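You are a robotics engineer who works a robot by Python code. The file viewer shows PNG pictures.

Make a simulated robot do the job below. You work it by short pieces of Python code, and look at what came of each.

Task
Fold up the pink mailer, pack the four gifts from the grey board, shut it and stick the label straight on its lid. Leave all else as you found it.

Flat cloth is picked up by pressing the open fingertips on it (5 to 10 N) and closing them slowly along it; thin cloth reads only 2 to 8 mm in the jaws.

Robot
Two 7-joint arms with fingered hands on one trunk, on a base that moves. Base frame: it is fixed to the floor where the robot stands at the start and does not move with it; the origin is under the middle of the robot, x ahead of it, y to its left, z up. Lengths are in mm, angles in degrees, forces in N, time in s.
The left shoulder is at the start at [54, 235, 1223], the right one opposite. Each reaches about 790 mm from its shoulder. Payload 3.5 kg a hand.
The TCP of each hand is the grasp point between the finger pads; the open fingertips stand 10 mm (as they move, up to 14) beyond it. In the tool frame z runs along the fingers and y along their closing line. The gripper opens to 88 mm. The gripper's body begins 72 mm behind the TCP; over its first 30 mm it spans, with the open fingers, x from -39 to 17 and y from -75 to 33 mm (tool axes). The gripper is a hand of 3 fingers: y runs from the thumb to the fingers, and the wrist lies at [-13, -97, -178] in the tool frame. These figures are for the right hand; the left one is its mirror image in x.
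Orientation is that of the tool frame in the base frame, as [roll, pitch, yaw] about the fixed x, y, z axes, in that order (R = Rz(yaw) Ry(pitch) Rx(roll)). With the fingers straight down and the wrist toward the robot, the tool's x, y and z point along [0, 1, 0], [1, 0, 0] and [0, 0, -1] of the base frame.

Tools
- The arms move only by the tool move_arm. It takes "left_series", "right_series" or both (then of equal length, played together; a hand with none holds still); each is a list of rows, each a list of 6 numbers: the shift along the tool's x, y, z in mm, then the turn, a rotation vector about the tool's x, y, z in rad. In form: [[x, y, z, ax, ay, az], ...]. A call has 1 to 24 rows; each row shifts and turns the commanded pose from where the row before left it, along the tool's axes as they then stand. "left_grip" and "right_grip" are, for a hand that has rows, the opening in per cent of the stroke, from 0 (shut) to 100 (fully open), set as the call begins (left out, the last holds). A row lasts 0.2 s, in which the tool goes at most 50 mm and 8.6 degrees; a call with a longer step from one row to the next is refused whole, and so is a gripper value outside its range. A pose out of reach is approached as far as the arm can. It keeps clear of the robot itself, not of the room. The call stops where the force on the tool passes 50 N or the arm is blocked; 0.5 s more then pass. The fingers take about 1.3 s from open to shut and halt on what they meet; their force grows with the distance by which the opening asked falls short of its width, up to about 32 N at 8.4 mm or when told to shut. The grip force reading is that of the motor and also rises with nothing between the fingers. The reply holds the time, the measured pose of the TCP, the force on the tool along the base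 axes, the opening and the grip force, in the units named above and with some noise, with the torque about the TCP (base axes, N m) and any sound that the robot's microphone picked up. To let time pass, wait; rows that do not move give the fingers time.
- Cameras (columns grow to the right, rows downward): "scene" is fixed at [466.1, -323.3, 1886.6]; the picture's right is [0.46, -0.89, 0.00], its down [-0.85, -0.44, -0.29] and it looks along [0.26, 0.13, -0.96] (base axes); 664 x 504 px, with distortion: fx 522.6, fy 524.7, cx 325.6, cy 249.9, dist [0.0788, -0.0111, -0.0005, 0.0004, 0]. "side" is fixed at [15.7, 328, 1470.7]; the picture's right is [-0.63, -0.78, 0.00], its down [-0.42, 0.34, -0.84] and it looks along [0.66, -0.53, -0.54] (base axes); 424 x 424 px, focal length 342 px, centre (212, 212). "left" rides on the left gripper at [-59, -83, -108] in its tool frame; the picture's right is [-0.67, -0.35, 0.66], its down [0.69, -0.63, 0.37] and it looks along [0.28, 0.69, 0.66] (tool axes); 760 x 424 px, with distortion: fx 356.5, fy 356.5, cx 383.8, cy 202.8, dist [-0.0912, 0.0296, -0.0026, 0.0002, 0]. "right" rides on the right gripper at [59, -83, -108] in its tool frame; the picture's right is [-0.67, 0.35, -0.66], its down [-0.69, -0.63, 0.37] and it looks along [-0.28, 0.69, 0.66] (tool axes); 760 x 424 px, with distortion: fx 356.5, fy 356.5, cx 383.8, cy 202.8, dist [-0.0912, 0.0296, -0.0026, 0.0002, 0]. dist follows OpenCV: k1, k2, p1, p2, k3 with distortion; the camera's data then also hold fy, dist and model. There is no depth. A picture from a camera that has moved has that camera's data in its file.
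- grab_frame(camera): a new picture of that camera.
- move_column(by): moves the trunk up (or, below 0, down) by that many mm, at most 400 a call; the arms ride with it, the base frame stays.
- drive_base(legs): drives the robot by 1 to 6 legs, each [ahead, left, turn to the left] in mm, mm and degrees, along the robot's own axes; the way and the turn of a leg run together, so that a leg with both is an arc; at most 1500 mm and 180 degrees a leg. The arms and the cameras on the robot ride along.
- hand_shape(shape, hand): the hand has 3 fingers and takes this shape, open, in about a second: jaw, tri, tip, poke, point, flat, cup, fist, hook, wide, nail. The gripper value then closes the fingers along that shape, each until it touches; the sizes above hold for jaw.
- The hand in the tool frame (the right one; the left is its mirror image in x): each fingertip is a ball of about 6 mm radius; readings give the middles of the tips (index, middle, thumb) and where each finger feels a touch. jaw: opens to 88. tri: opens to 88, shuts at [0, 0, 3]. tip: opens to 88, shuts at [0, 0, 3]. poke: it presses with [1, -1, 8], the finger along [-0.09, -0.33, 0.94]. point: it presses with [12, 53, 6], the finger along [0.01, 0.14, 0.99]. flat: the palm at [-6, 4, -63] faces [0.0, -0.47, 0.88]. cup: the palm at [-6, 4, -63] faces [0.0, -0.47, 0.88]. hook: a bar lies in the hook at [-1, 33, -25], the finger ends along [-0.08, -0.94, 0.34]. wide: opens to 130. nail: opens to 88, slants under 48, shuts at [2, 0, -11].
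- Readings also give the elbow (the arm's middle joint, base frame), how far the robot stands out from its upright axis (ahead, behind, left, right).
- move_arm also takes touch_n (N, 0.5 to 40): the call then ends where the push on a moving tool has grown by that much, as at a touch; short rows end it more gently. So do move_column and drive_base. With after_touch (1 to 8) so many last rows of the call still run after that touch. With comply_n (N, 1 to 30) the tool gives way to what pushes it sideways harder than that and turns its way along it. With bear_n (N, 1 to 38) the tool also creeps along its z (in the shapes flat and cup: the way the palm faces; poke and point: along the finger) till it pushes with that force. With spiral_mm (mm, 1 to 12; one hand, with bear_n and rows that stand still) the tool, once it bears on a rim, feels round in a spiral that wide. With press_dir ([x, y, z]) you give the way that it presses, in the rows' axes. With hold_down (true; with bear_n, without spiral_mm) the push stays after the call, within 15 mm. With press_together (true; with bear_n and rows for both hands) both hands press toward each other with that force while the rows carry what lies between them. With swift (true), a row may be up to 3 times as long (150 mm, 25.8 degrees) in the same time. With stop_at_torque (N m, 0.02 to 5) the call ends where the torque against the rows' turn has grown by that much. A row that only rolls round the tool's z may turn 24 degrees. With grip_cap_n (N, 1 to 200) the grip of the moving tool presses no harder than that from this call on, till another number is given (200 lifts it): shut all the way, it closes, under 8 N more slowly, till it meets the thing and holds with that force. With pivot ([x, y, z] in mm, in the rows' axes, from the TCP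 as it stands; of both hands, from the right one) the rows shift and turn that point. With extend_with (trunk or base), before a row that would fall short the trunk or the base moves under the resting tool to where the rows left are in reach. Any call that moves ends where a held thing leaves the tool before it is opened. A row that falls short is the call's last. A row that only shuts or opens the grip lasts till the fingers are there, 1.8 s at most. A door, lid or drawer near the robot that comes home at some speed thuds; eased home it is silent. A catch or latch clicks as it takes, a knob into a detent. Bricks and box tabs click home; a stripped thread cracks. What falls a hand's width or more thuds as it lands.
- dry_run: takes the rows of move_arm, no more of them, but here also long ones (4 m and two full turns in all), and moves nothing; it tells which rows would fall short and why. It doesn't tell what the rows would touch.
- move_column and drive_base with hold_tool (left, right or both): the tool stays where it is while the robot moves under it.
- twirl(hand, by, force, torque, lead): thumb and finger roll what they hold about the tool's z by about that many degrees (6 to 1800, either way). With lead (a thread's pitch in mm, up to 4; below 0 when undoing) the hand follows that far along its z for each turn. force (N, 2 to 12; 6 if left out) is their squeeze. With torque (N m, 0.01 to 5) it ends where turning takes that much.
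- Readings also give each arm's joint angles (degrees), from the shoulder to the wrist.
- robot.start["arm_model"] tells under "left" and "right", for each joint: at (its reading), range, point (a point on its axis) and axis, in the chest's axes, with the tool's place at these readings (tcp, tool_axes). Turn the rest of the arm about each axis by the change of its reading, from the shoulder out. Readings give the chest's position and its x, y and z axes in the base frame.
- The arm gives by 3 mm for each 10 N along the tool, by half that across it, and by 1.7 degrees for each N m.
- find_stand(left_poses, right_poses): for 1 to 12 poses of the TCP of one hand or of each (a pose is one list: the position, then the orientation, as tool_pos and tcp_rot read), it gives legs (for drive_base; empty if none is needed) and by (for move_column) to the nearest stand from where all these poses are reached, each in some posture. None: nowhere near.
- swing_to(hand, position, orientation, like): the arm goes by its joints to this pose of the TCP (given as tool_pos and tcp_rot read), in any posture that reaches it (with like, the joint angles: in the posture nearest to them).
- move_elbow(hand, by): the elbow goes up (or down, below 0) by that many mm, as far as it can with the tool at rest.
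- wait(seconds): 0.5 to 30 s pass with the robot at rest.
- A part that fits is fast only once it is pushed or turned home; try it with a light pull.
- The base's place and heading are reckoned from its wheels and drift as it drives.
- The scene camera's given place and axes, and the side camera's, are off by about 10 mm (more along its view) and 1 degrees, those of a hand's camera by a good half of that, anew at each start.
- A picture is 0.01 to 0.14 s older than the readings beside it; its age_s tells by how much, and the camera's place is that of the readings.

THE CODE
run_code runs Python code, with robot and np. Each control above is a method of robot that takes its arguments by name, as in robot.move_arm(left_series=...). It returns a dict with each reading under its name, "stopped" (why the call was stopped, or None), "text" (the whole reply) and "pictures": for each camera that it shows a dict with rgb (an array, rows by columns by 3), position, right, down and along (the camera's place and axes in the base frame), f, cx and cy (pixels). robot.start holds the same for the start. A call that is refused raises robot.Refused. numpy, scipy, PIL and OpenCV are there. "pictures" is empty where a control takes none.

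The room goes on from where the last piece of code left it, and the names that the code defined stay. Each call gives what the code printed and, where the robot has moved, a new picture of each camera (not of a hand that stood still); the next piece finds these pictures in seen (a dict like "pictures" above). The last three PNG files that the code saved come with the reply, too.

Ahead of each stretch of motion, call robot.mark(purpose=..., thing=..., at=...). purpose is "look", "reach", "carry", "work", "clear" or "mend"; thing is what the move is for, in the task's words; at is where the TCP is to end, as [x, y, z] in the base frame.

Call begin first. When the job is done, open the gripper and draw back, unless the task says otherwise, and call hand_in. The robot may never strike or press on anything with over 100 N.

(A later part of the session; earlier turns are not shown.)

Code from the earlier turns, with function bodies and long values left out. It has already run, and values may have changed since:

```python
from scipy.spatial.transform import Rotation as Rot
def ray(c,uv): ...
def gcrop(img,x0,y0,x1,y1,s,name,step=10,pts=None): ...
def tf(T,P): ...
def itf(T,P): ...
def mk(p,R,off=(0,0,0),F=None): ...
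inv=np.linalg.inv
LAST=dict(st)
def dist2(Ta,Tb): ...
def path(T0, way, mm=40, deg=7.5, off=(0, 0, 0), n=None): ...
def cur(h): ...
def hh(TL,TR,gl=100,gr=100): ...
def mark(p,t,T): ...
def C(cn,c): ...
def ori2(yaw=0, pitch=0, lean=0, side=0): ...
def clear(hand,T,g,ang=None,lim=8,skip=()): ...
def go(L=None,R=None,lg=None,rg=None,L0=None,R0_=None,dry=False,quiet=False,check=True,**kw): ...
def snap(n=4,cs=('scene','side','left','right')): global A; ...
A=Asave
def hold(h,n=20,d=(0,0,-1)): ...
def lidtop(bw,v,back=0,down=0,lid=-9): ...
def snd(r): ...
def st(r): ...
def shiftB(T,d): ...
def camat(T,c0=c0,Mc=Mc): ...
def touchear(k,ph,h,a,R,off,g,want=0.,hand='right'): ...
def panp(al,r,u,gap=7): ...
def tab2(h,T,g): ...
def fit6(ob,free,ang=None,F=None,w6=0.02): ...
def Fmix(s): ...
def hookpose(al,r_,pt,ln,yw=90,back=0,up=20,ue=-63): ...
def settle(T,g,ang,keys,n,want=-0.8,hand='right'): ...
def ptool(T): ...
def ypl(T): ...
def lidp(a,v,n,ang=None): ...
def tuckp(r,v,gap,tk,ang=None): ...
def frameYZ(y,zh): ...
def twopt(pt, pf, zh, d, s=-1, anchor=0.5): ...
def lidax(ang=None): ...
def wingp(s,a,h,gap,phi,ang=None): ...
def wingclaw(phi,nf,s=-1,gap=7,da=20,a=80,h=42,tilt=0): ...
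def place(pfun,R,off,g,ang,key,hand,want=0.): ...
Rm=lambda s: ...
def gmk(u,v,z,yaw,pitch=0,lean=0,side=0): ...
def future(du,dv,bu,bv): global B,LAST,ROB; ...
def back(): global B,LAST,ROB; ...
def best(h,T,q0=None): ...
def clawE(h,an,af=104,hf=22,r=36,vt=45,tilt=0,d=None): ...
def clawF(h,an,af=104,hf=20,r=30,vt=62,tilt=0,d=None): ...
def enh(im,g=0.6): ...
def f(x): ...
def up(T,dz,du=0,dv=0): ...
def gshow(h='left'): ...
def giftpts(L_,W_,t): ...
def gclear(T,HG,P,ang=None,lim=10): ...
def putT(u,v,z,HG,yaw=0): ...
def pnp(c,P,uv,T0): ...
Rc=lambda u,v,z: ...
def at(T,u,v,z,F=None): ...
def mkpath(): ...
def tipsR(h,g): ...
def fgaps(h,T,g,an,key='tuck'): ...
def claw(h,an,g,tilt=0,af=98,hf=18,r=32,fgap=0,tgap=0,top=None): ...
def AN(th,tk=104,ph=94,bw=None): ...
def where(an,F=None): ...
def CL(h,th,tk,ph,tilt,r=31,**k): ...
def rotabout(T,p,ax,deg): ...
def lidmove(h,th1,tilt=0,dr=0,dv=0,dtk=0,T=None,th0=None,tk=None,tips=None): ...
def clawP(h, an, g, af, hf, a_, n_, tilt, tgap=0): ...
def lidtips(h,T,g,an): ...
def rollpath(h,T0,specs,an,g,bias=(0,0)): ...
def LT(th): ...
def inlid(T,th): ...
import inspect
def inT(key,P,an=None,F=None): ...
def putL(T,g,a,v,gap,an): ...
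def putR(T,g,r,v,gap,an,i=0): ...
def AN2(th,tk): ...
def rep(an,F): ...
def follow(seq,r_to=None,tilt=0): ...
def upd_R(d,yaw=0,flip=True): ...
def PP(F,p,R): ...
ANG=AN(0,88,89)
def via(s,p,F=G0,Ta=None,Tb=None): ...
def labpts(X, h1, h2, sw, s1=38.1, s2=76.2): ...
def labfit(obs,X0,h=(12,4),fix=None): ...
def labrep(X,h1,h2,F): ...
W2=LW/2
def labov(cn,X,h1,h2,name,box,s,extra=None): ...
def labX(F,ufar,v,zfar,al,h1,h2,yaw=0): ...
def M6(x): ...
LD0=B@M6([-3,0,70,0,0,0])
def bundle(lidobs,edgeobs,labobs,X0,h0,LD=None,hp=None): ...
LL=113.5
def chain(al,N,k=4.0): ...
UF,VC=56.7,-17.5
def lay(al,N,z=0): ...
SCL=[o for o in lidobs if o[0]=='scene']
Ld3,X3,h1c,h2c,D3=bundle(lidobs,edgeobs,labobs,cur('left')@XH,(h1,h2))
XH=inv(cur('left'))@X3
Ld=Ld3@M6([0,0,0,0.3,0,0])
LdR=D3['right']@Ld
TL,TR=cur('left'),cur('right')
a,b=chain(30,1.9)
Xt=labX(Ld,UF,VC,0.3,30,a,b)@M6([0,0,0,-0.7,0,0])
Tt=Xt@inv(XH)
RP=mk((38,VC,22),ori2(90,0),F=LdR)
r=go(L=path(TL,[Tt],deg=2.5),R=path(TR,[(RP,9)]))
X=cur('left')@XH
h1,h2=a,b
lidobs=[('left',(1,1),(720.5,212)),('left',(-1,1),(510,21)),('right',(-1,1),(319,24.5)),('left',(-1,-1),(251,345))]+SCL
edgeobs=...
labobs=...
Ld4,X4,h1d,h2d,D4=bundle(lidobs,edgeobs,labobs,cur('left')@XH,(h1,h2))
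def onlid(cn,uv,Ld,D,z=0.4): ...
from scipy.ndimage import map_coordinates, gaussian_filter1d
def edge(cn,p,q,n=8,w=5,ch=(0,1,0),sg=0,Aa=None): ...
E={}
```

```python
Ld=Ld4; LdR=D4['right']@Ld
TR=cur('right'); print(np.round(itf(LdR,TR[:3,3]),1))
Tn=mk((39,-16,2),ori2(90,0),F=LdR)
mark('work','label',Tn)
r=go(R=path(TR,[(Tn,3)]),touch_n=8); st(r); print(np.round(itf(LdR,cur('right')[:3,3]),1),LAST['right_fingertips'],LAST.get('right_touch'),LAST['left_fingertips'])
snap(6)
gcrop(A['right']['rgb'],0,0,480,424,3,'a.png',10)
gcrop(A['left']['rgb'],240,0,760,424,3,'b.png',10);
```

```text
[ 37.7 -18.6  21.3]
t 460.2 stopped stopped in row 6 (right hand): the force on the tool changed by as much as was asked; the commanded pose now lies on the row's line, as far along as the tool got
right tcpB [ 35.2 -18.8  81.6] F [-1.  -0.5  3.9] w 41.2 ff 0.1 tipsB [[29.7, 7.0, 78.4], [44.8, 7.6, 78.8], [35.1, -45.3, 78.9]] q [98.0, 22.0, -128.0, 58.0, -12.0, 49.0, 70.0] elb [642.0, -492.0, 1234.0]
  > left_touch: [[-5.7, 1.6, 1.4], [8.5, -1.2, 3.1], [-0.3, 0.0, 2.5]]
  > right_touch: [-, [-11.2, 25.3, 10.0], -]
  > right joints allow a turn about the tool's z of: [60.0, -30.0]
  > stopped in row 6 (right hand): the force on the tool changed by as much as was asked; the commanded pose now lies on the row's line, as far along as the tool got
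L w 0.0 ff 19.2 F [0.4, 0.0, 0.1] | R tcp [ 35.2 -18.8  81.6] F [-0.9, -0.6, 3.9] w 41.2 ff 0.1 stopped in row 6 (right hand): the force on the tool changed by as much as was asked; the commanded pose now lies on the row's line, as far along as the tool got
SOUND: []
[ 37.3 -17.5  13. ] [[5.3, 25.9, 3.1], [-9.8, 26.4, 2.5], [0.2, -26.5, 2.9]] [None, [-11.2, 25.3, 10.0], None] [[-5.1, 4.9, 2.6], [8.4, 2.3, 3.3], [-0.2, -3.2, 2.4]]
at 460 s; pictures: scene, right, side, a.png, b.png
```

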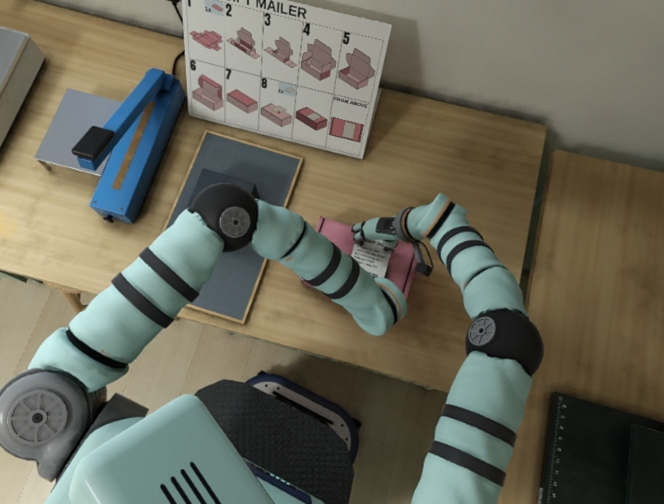

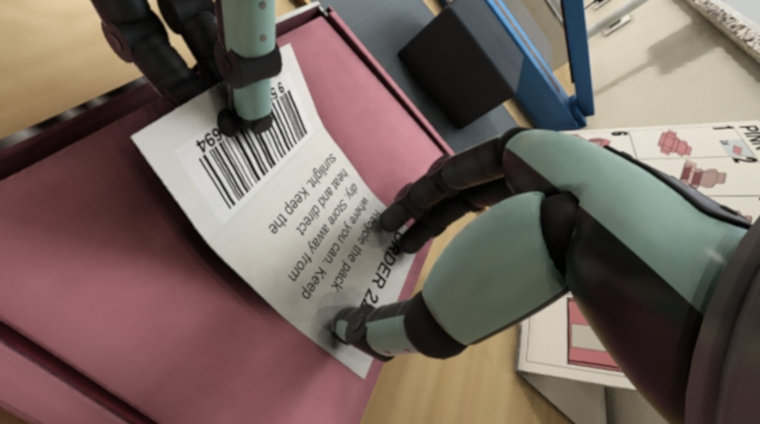

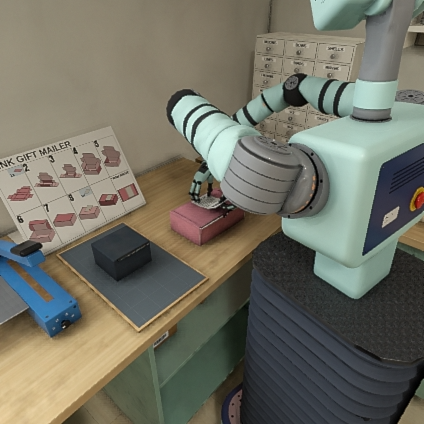

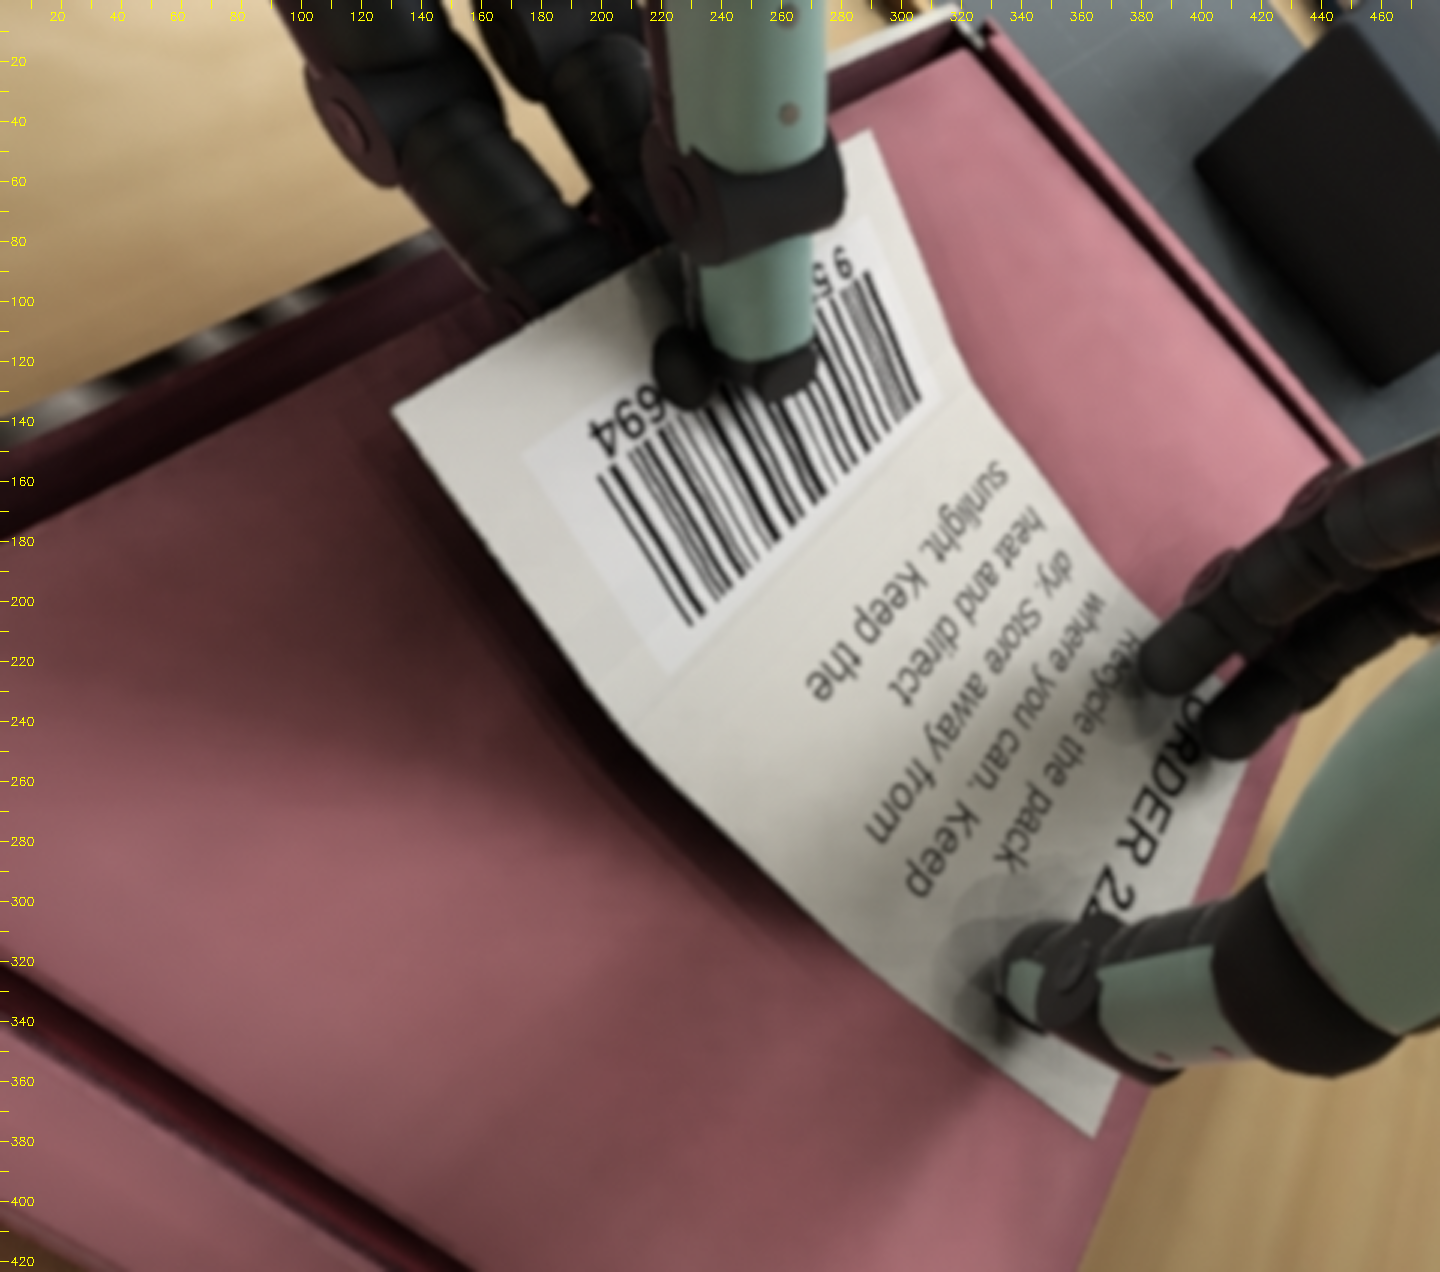

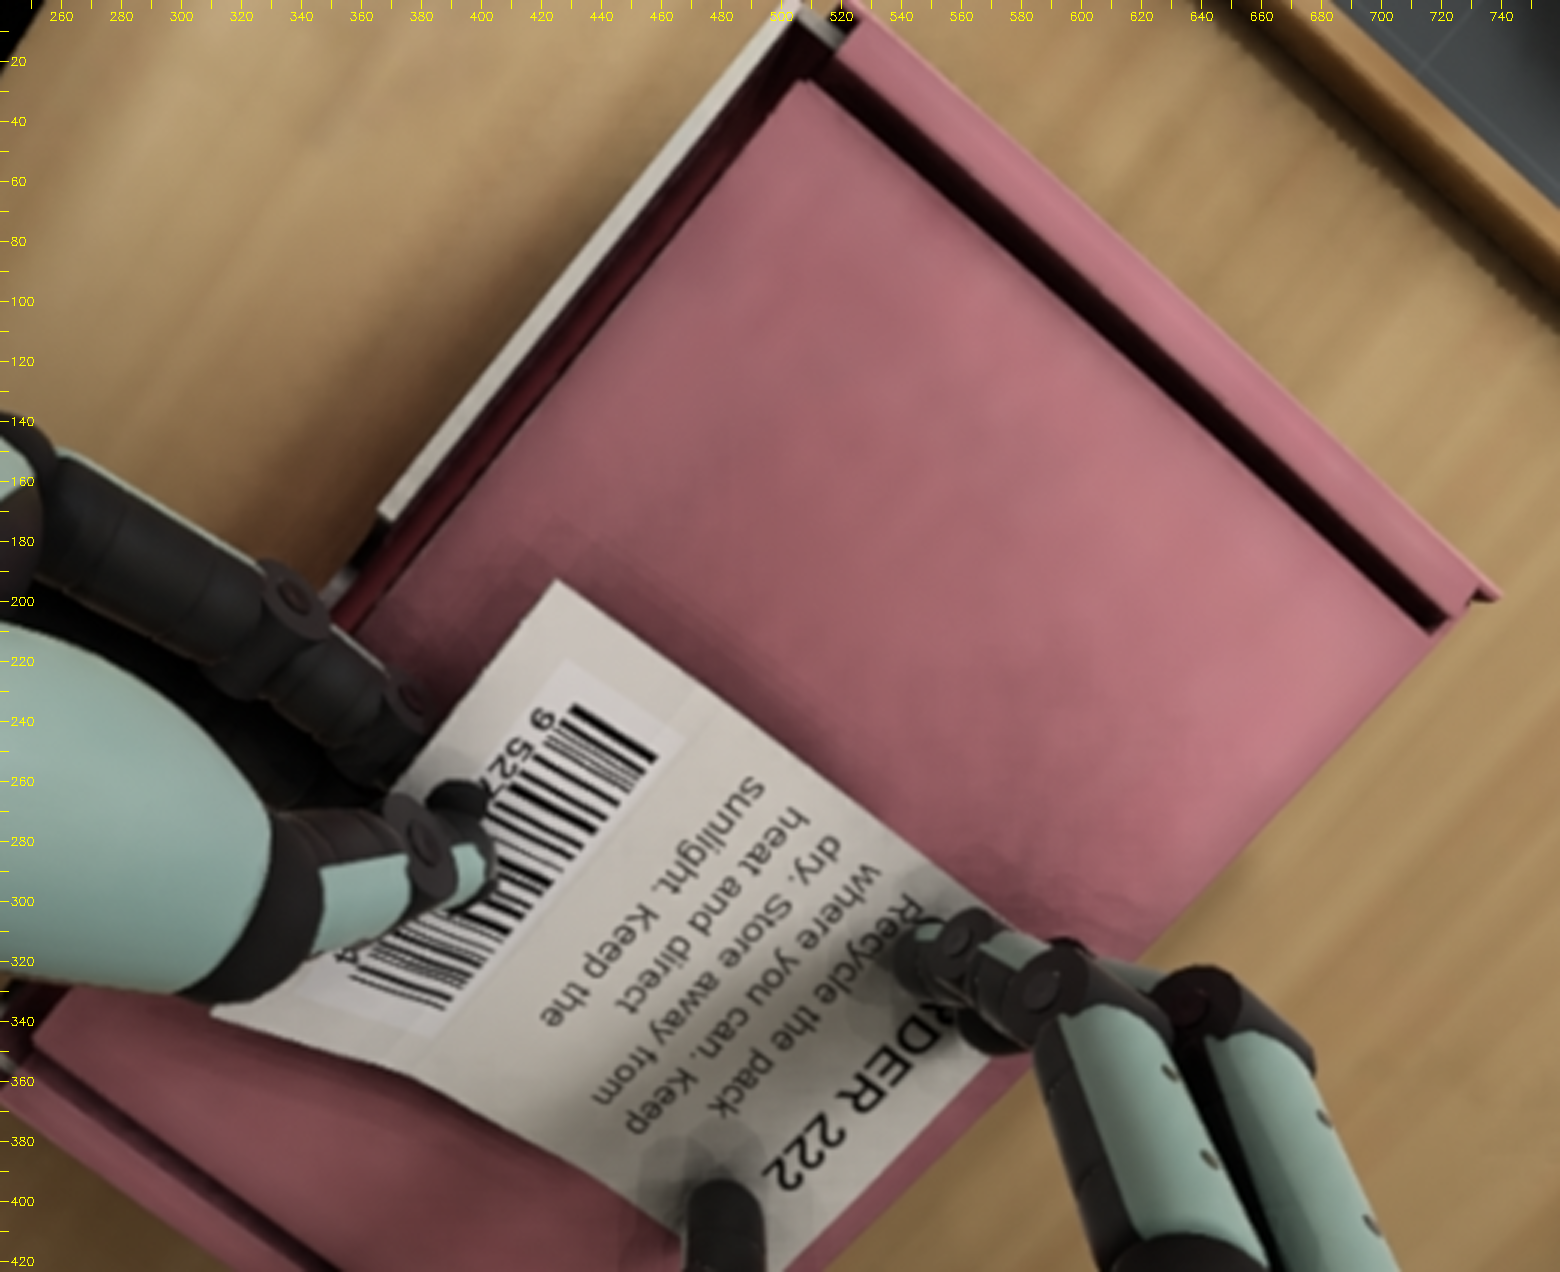

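```python
E={}
E['left','lab_left']=edge('left',(522,263),(562,294),ch=(-.5,1,0))
E['left','lab_far']=edge('left',(560,359),(503,420),ch=(-.5,1,0))
E['left','lab_right']=edge('left',(436,390),(462,408),4,ch=(-.5,1,0))
E['right','lab_right']=edge('right',(292,324),(360,375))
E['right','lab_far']=np.r_[edge('right',(414,257),(399,295),5,3,ch=(-.5,1,0)),edge('right',(371,362),(366,374),2,3,ch=(-.5,1,0))]
E['left','lid_left']=edge('left',(517,32),(709,204),w=4,ch=(1,0,0),sg=1)
E['left','lid_front']=edge('left',(498,34),(370,194),w=4,ch=(1,0,0),sg=-1)
E['left','lid_back']=np.r_[edge('left',(710,222),(625,313),w=4,ch=(1,-1,0)),edge('left',(572,364),(518,417),3,w=4,ch=(1,-1,0))]
E['left','lid_right']=edge('left',(262,354),(345,414),5,w=4,ch=(1,0,0),sg=-1)
E['right','lid_right']=edge('right',(6,324),(150,417),w=4,ch=(1,0,0),sg=-1)
E['right','lid_back']=np.r_[edge('right',(430,243),(412,289),3,w=4,ch=(1,-1,0)),edge('right',(382,366),(361,417),4,w=4,ch=(1,-1,0))]
E['right','lid_front']=np.r_[edge('right',(5,177),(90,134),4,w=4,ch=(1,0,0),sg=1),edge('right',(280,37),(316,18),3,w=4,ch=(1,0,0),sg=1)]
for (cn,k),v in E.items():
    P=onlid(cn,v,Ld4,D4); along=0 if k.endswith(('left','right')) else 1; c=np.polyfit(P[:,along],P[:,1-along],1)
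    print(cn,k,'yaw',round(np.degrees(np.arctan(c[0]))*(1 if along==0 else -1),2),'at',round(np.polyval(c,38 if along==0 else -15),1),'rms',np.std(P[:,1-along]-np.polyval(c,P[:,along])).round(2))
```

```text
left lab_left yaw 1.07 at 20.7 rms 0.01
left lab_far yaw 1.01 at 59.5 rms 0.05
left lab_right yaw 0.68 at -56.0 rms 0.05
right lab_right yaw 1.61 at -54.9 rms 0.03
right lab_far yaw 0.64 at 59.2 rms 0.04
left lid_left yaw 0.23 at 96.2 rms 0.04
left lid_front yaw -0.05 at -66.1 rms 0.06
left lid_back yaw -0.22 at 65.5 rms 0.09
left lid_right yaw -0.91 at -99.4 rms 0.05
right lid_right yaw -0.24 at -99.5 rms 0.02
right lid_back yaw 0.62 at 64.7 rms 0.73
right lid_front yaw 0.06 at -65.1 rms 0.09
at 460 s; pictures: none, as the robot has not moved
```

```python
mark('work','label',cur('right'))
r=hold('right',9); st(r); print(LAST.get('right_touch'),np.round(itf(LdR,cur('right')[:3,3]),1))
TL=cur('left')
pL=[TL,shiftB(TL,(-3,0,2)),shiftB(TL,(-11,0,6)),shiftB(TL,(-21,0,11)),shiftB(TL,(-34,0,20))]
for T in pL: print(clear('left',T,14,ANG,10))
mark('clear','label',pL[-1])
r=go(L=pL,lg=14); st(r); print(LAST.get('left_touch'),LAST.get('right_touch'))
snap(6)
gcrop(A['right']['rgb'],0,0,480,424,3,'a.png',10)
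gcrop(A['left']['rgb'],240,0,760,424,3,'b.png',10);
```

```text
t 461.0 stopped None
right tcpB [ 35.9 -17.4  80.7] F [ 0.4 -0.3  7.5] w 41.3 ff 0.1 tipsB [[30.4, 8.5, 77.5], [44.7, 8.2, 77.5], [35.9, -43.9, 77.9]] q [98.0, 22.0, -128.0, 58.0, -12.0, 50.0, 70.0] elb [643.0, -493.0, 1230.0]
  > left_mean force: [-0.03, 0.5, 0.13]
  > left_touch: [[-5.6, 2.4, 2.2], [8.4, -1.2, 3.1], [-0.1, -0.1, 3.2]]
  > right_mean force: [-0.93, -0.81, 6.0]
  > right_still pressing with: 9
  > right_touch: [-, [-10.6, 25.6, 8.4], -]
  > right joints allow a turn about the tool's z of: [60.0, -30.0]
L w 0.0 ff 19.8 F [0.6, 0.2, -0.3] | R tcp [ 35.9 -17.4  80.7] F [0.4, -0.2, 7.5] w 41.3 ff 0.1 None
SOUND: []
[None, [-10.6, 25.6, 8.4], None] [ 38.  -16.1  12.2]
[('fw', 'midD', 5.0), ('lid', 'midD', 3.7), ('tuck', 'midD', 4.1)]
[('fw', 'midD', 6.6), ('lid', 'midD', 5.7), ('tuck', 'midD', 6.2)]
[('lid', 'midD', 9.7), ('tuck', 'midD', 9.8)]
[]
[]
t 463.4 stopped None
left tcpB [-81.6 -18.9 112.1] F [ 0.6 -1.  -0.2] w 13.8 ff 0.1 tipsB [[-86.7, -11.8, 101.4], [-87.7, -25.5, 99.7], [-72.6, -20.8, 120.1]] q [107.0, 12.0, -109.0, 96.0, 106.0, -76.0, -49.0] elb [629.0, -107.0, 1271.0]
  > left_touch: [[-5.8, 7.0, 1.1], -, -]
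  > right_still pressing with: 9
  > right_touch: [-, [-7.4, 29.5, 9.8], -]
  > left joints allow a turn about the tool's z of: [50.0, -210.0]
L w 13.8 ff 0.1 F [0.7, -0.9, -0.2] | R tcp [ 36.1 -17.   81.6] F [-2.1, 1.1, 9.2] w 42.5 ff 0.1 None
SOUND: []
[[-5.8, 7.0, 1.1], None, None] [None, [-7.4, 29.5, 9.8], None]
at 463 s; pictures: scene, left, side, a.png, b.png
```

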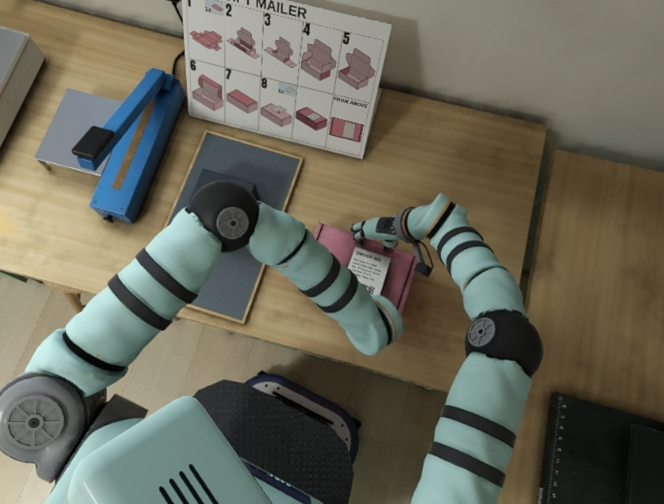

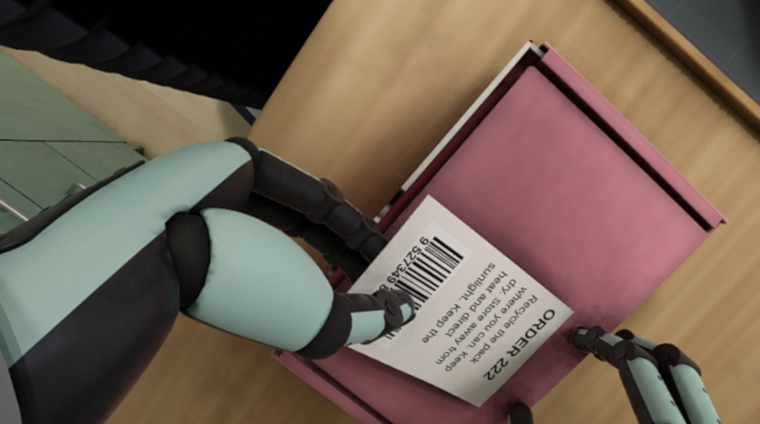

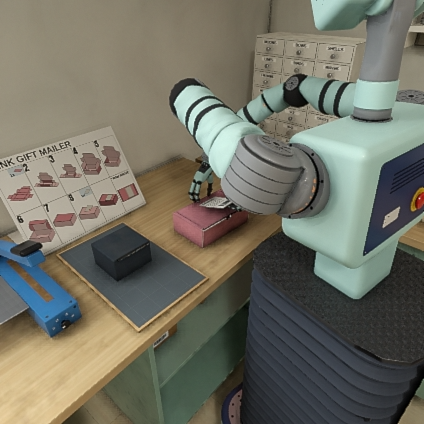

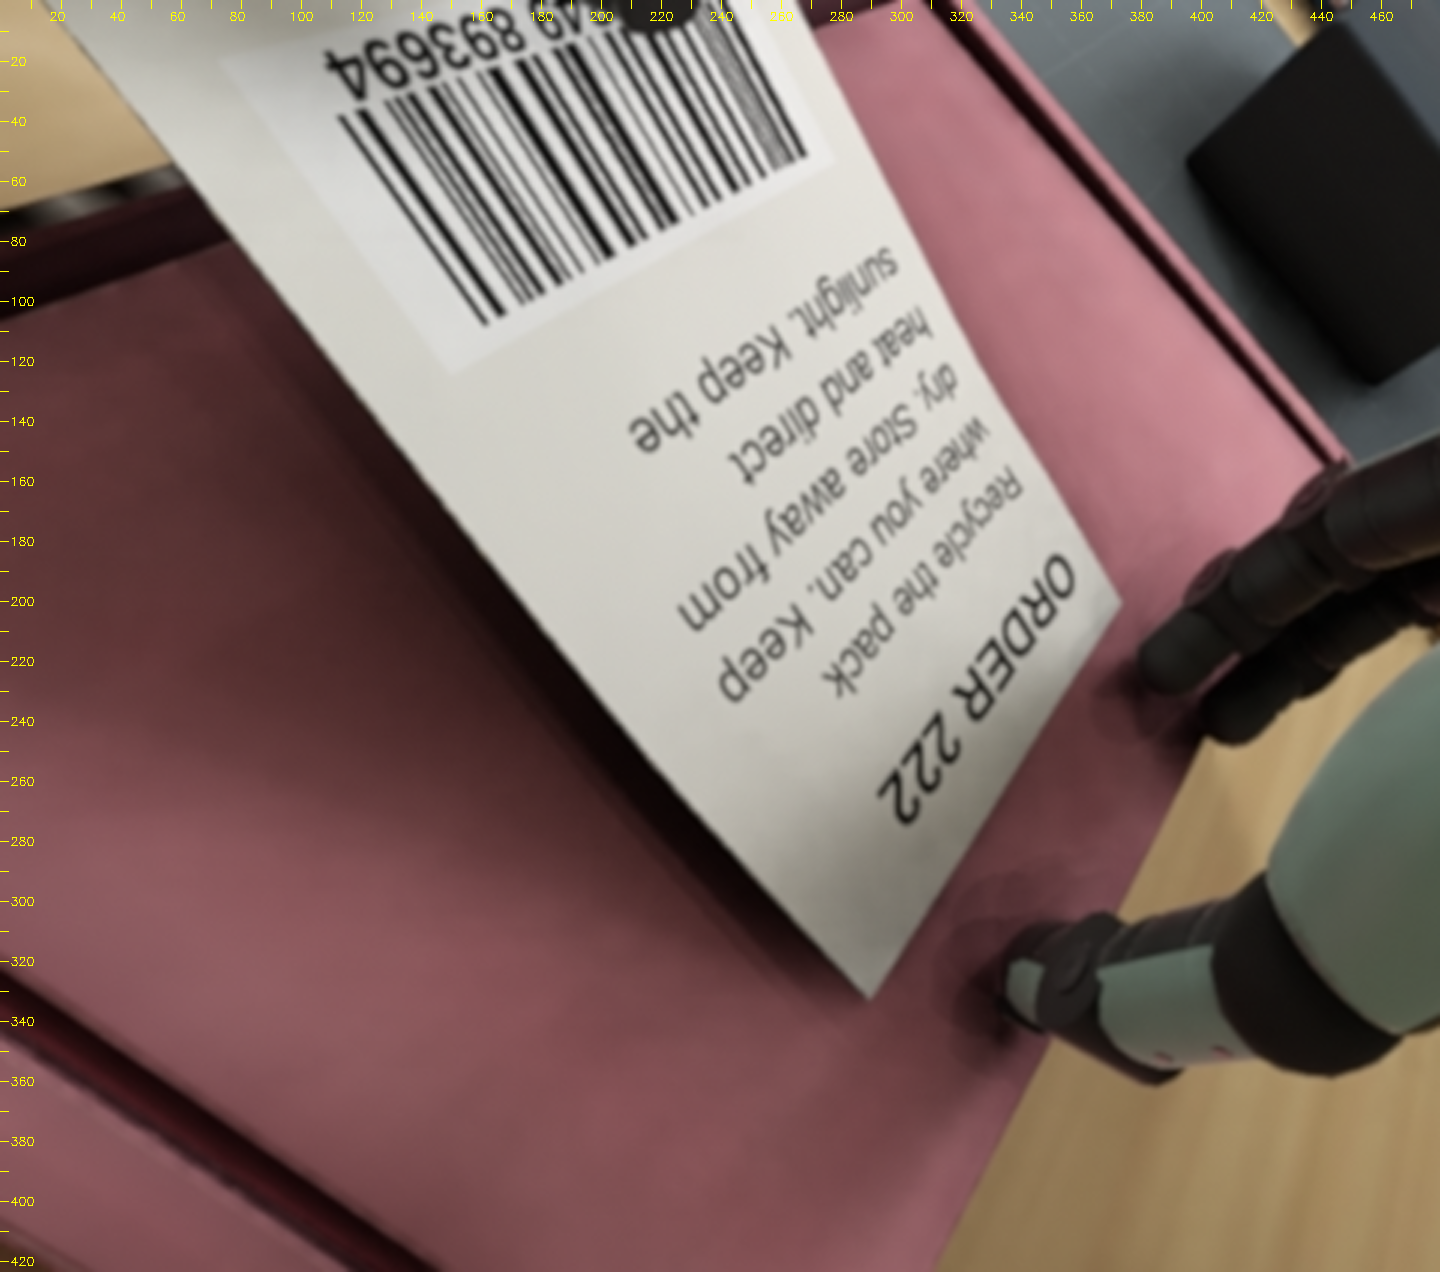

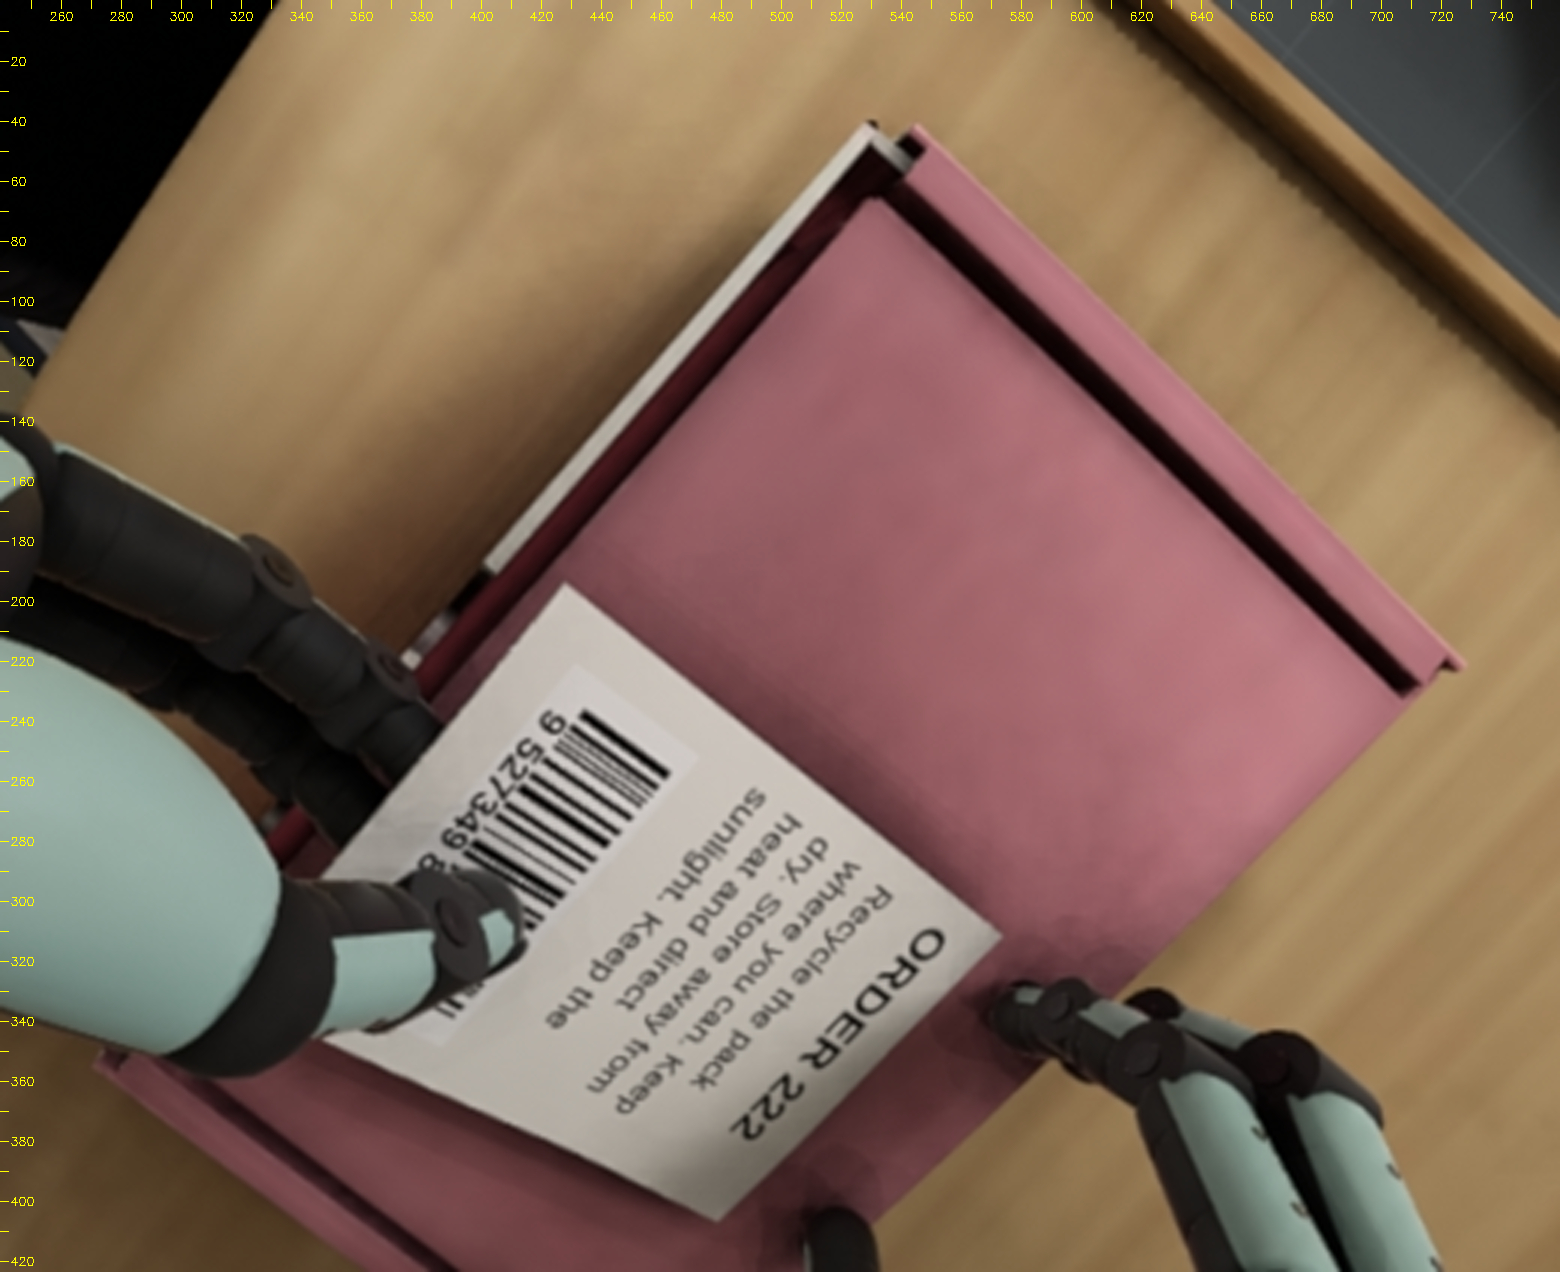

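```python
print(LAST['text'])
snap(10)
gcrop(A['left']['rgb'],260,150,520,380,5,'a.png',10)
gcrop(A['side']['rgb'],160,170,270,260,11,'b.png',10)
gcrop(A['scene']['rgb'],290,205,435,335,9,'c.png',10);
```

```text
t: 463.4
left_tool_pos: [696.7, -293.8, 912.6]
left_tcp_rot: [-128.6, 8.3, -85.8]
left_contact_force: [0.7, -0.9, -0.2]
left_moment: [0.0, 0.01, -0.02]
left_gripper_width: 13.8
left_finger_force: 0.1
left_shape: jaw
left_fingertips: [[-5.0, 12.5, 2.8], [8.8, 12.3, 2.7], [0.0, -12.0, 2.1]]
left_touch: [[-5.8, 7.0, 1.1], -, -]
left_joint angles: [107.4, 11.9, -108.8, 95.9, 106.5, -75.9, -49.2]
left_elbow: [628.6, -107.2, 1271.1]
right_tool_pos: [812.7, -273.9, 882.1]
right_tcp_rot: [-179.8, -0.5, -171.2]
right_contact_force: [-2.1, 1.1, 9.2]
right_still pressing with: 9
right_moment: [0.28, 0.01, 0.07]
right_gripper_width: 42.5
right_finger_force: 0.1
right_shape: jaw
right_fingertips: [[5.3, 25.9, 3.1], [-8.8, 29.3, 4.6], [0.2, -26.5, 2.9]]
right_touch: [-, [-7.4, 29.5, 9.8], -]
right_joint angles: [98.3, 22.0, -127.5, 58.0, -11.4, 49.6, 70.3]
right_elbow: [645.3, -492.8, 1229.8]
left joints allow a turn about the tool's z of: [50.0, -210.0]
trunk travel left (down, up): [-286.0, 168.0]
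robot x, y, heading: [285.9, -269.1, 0.5]
stands out: [604.0, 264.0, 306.0, 305.0]
chest position: [281.5, -268.5, 1210.5]
chest axes: [[0.9969, 0.0085, -0.0784], [-0.0085, 1.0, 0.0004], [0.0784, 0.0003, 0.9969]]
at 463 s; pictures: a.png, b.png, c.png
```

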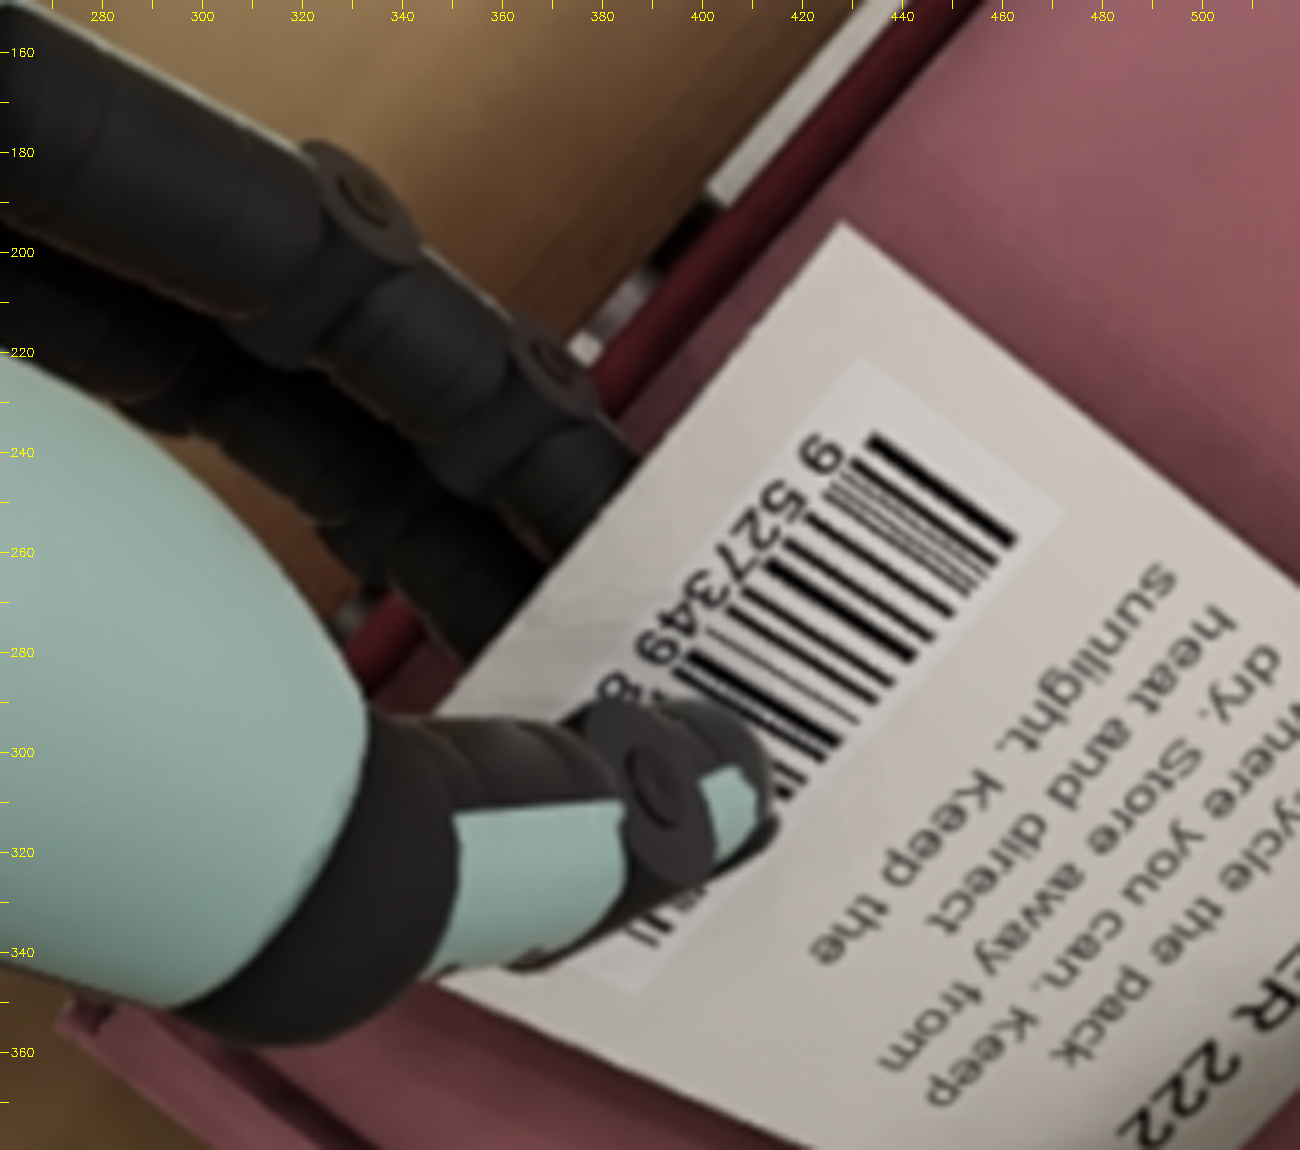

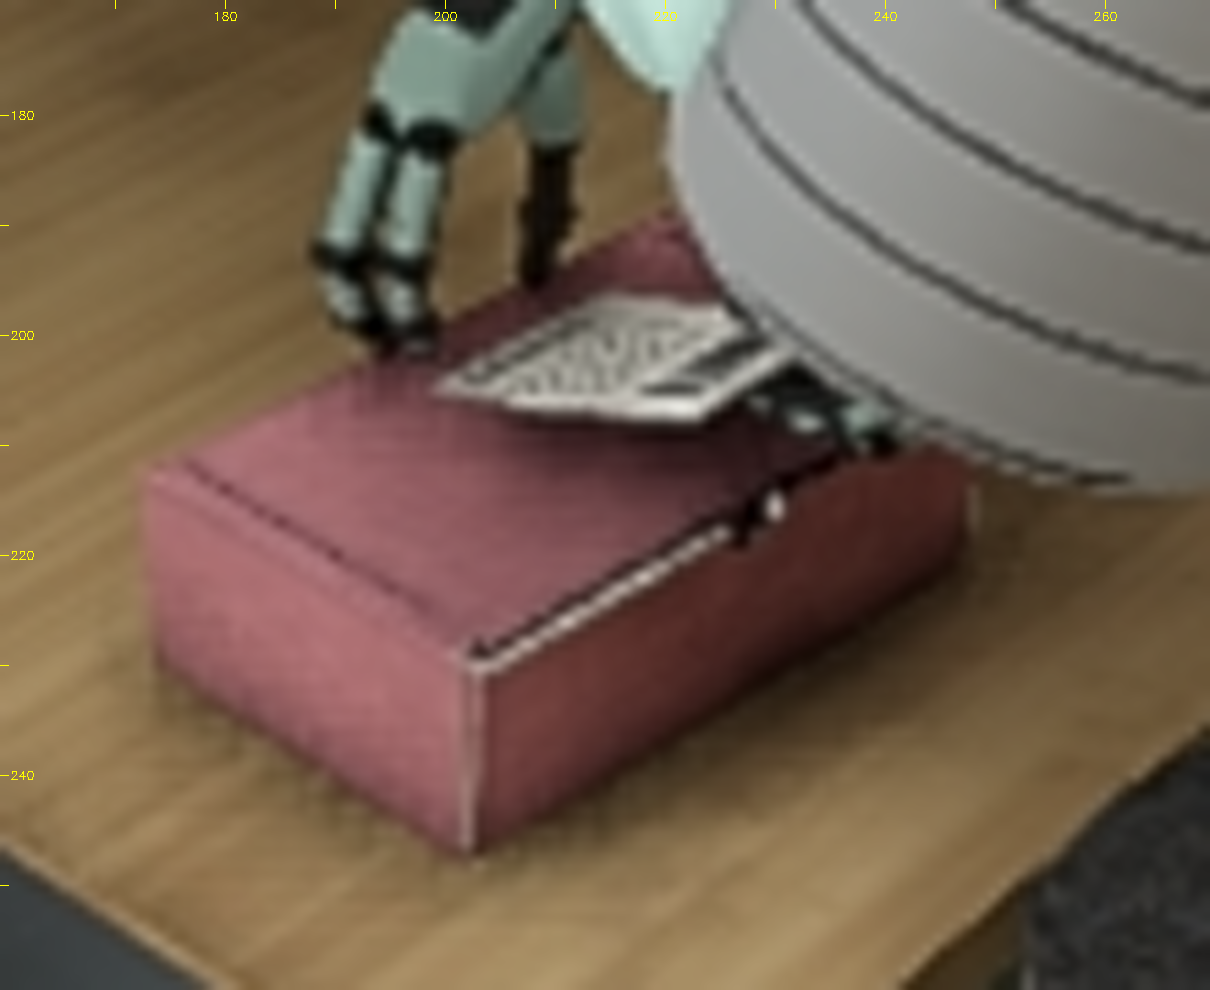

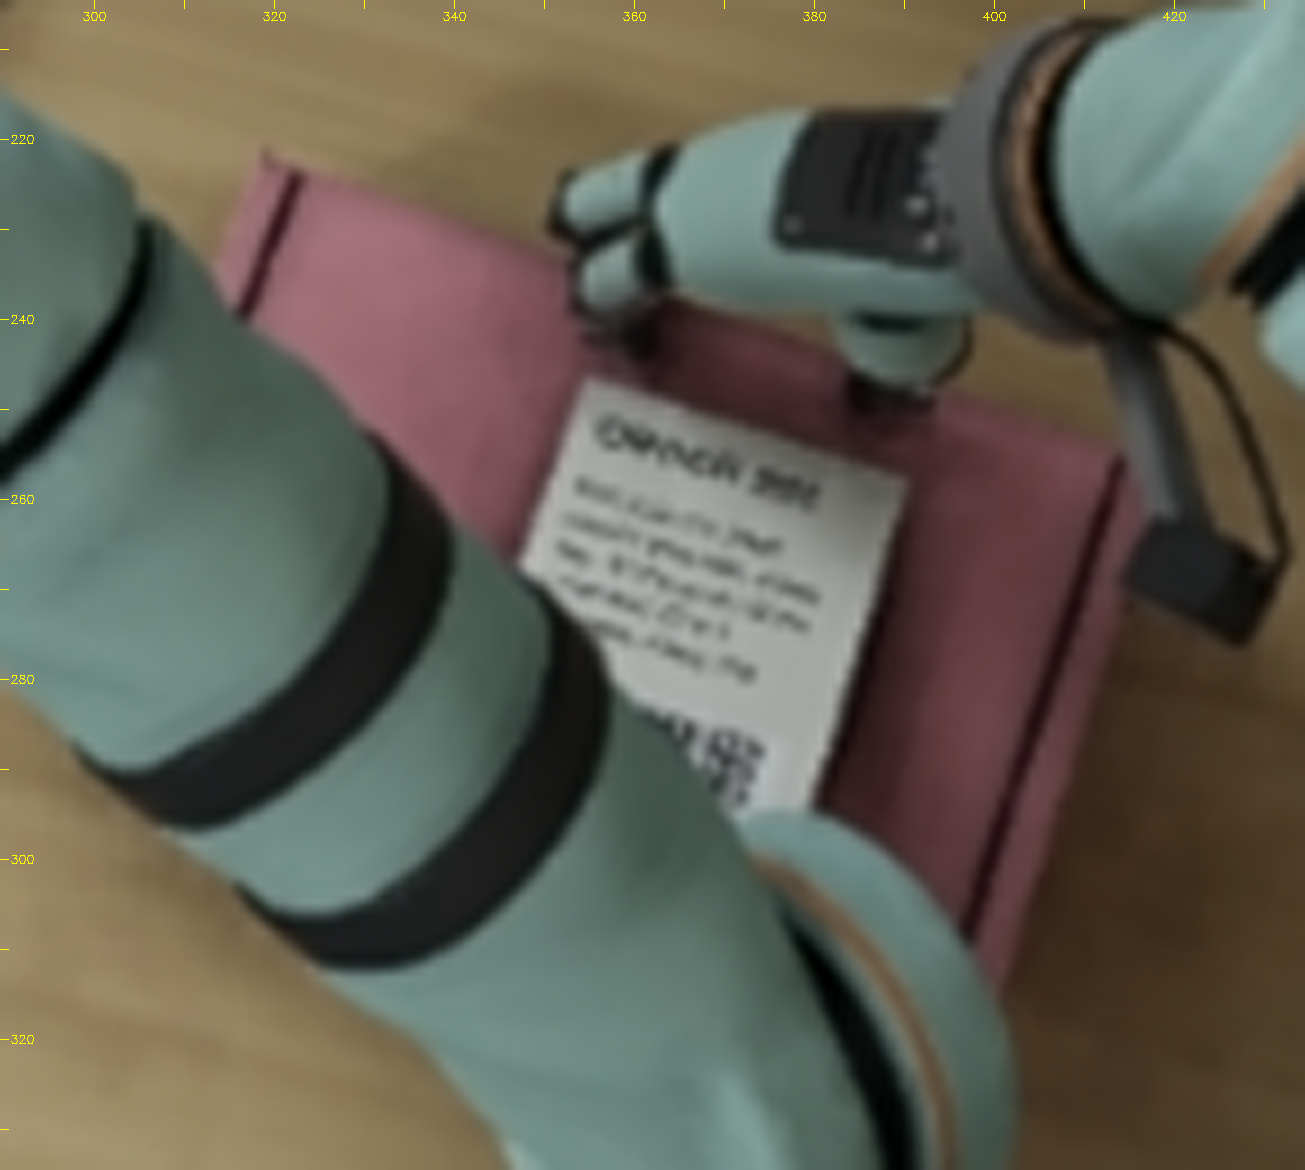

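```python
lidobs=[('left',(1,1),(707,234.5)),('left',(-1,1),(531.5,62)),('scene',(1,1),(323.3,224.2)),('scene',(1,-1),(412.8,254.8))]
edgeobs=[('right',(-1,1),(-1,-1),(0,106)),('right',(-1,1),(-1,-1),(77,80)),('right',(-1,1),(-1,-1),(272,10)),('right',(-1,-1),(1,-1),(0,323)),('right',(-1,-1),(1,-1),(148,423)),('right',(1,1),(1,-1),(310,423)),('right',(1,1),(1,-1),(400,250)),('right',(-1,1),(1,1),(443,155)),('right',(-1,1),(1,1),(306,1)),('left',(-1,1),(-1,-1),(383,233)),('left',(-1,-1),(1,-1),(393,423)),('left',(-1,-1),(1,-1),(313,361)),('left',(1,1),(1,-1),(531,408)),('scene',(-1,-1),(1,-1),(396.3,307)),('scene',(-1,1),(1,1),(317.5,240))]
labobs=[('left',(0,W2),(428,193.5)),('left',(LL,W2),(573.5,312)),('left',(LL,-W2),(478.5,407)),('right',(LL,W2),(373.7,200.5)),('right',(LL,-W2),(289.3,332.5)),('scene',(LL,W2),(354.8,246.3)),('scene',(LL,-W2),(390.3,258))]
labedge=[('left',(0,W2),(0,-W2),(347,291.5)),('left',(0,-W2),(LL,-W2),(349,347)),('left',(0,-W2),(LL,-W2),(420,379)),('left',(0,W2),(LL,W2),(519,267)),('right',(0,-W2),(LL,-W2),(13,0)),('right',(0,-W2),(LL,-W2),(110,123)),('right',(0,-W2),(LL,-W2),(220,259)),('right',(0,W2),(LL,W2),(265.5,0)),('right',(0,W2),(LL,W2),(320,106))]
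src=inspect.getsource(bundle)
src=src.replace('def bundle(lidobs,edgeobs,labobs,X0,h0,LD=None,hp=None):','def bundle3(lidobs,edgeobs,labobs,labedge,X0,h0,LD=None):')
src=src.replace("        return np.r_[r,0.05*x[:3]","""        for cn,p,q,uv in labedge:
            s=np.linspace(0,1,60)[:,None]; P=pr(cn,labpts(X,x[12],x[13],np.array(p)*(1-s)+np.array(q)*s)); i=min(np.argmin(np.linalg.norm(P-uv,axis=1)),58); d=P[i+1]-P[i]; d/=np.linalg.norm(d)
            e=np.array(uv)-P[i]; r+=[(d[0]*e[1]-d[1]*e[0])*w[cn],0]
        return np.r_[r,0.05*x[:3]""").replace('+len(labobs)','+len(labobs)+len(labedge)')
exec(src)
Ld5,X5,h1e,h2e,D5=bundle3(lidobs,edgeobs,labobs,labedge,cur('left')@XH,(0,0),LD=LD0@M6([-16,-3,0,0,0,0])); labrep(X5,h1e,h2e,Ld5)
print('L tips in label',np.round(itf(X5,tf(cur('left'),LAST['left_fingertips'])),1).tolist())
print('R tips in lid',np.round(itf(D5['right']@Ld5,tf(cur('right'),LAST['right_fingertips'])),1).tolist())
print(np.round(Rot.from_matrix((inv(XH)@inv(cur('left'))@X5)[:3,:3]).as_euler('xyz',degrees=True),1))
```

```text
lid [-3.   0.4  0.2 -0.1 -1.3 -2.1] half 65.2 97.5 hinges [-2.1 -4.3] cams [ 3.8  0.3 -1.2 -0.3 -0.3 -0.1  1.8  4.1 -4.3 -0.1  0.2  0.1]
[[2.2, -0.6], [-0.5, 1.6], [0.1, -0.6], [0.8, -0.4], [0.3, 0.0], [-0.5, 0.0], [-0.1, 0.0], [1.1, 0.0], [-0.9, 0.0], [0.1, 0.0], [-0.2, 0.0], [-0.6, 0.0], [0.2, 0.0], [0.0, 0.0], [-0.1, 0.0], [-0.3, 0.0], [-1.3, 0.0], [-0.1, 0.0], [0.4, 0.0], [1.4, 0.5], [-0.1, -0.7], [-0.7, 0.8], [0.3, -0.5], [-0.0, 0.6], [-0.4, 0.8], [-0.0, 0.4], [-0.5, 0.0], [-0.0, 0.0], [0.1, 0.0], [0.3, 0.0], [-0.5, 0.0], [0.2, 0.0], [0.6, 0.0], [0.2, 0.0], [-0.5, 0.0]]
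roll,pitch,yaw [-0.9 23.7  0.7] FL FR BL BR [[-66.1, 19.0, 41.5], [-64.7, -57.2, 42.6], [39.8, 20.4, 1.2], [41.3, -55.8, 2.4]] pinch at [8.8 0.6 3.5]
L tips in label [[5.5, 7.7, -7.7], [5.5, -6.0, -9.9], [11.6, -1.3, 14.8]]
R tips in lid [[49.1, 12.7, 8.3], [63.0, 16.6, 6.3], [56.2, -39.5, 8.1]]
[ 0.7 -7.2 -1.8]
at 463 s; pictures: none, as the robot has not moved
```

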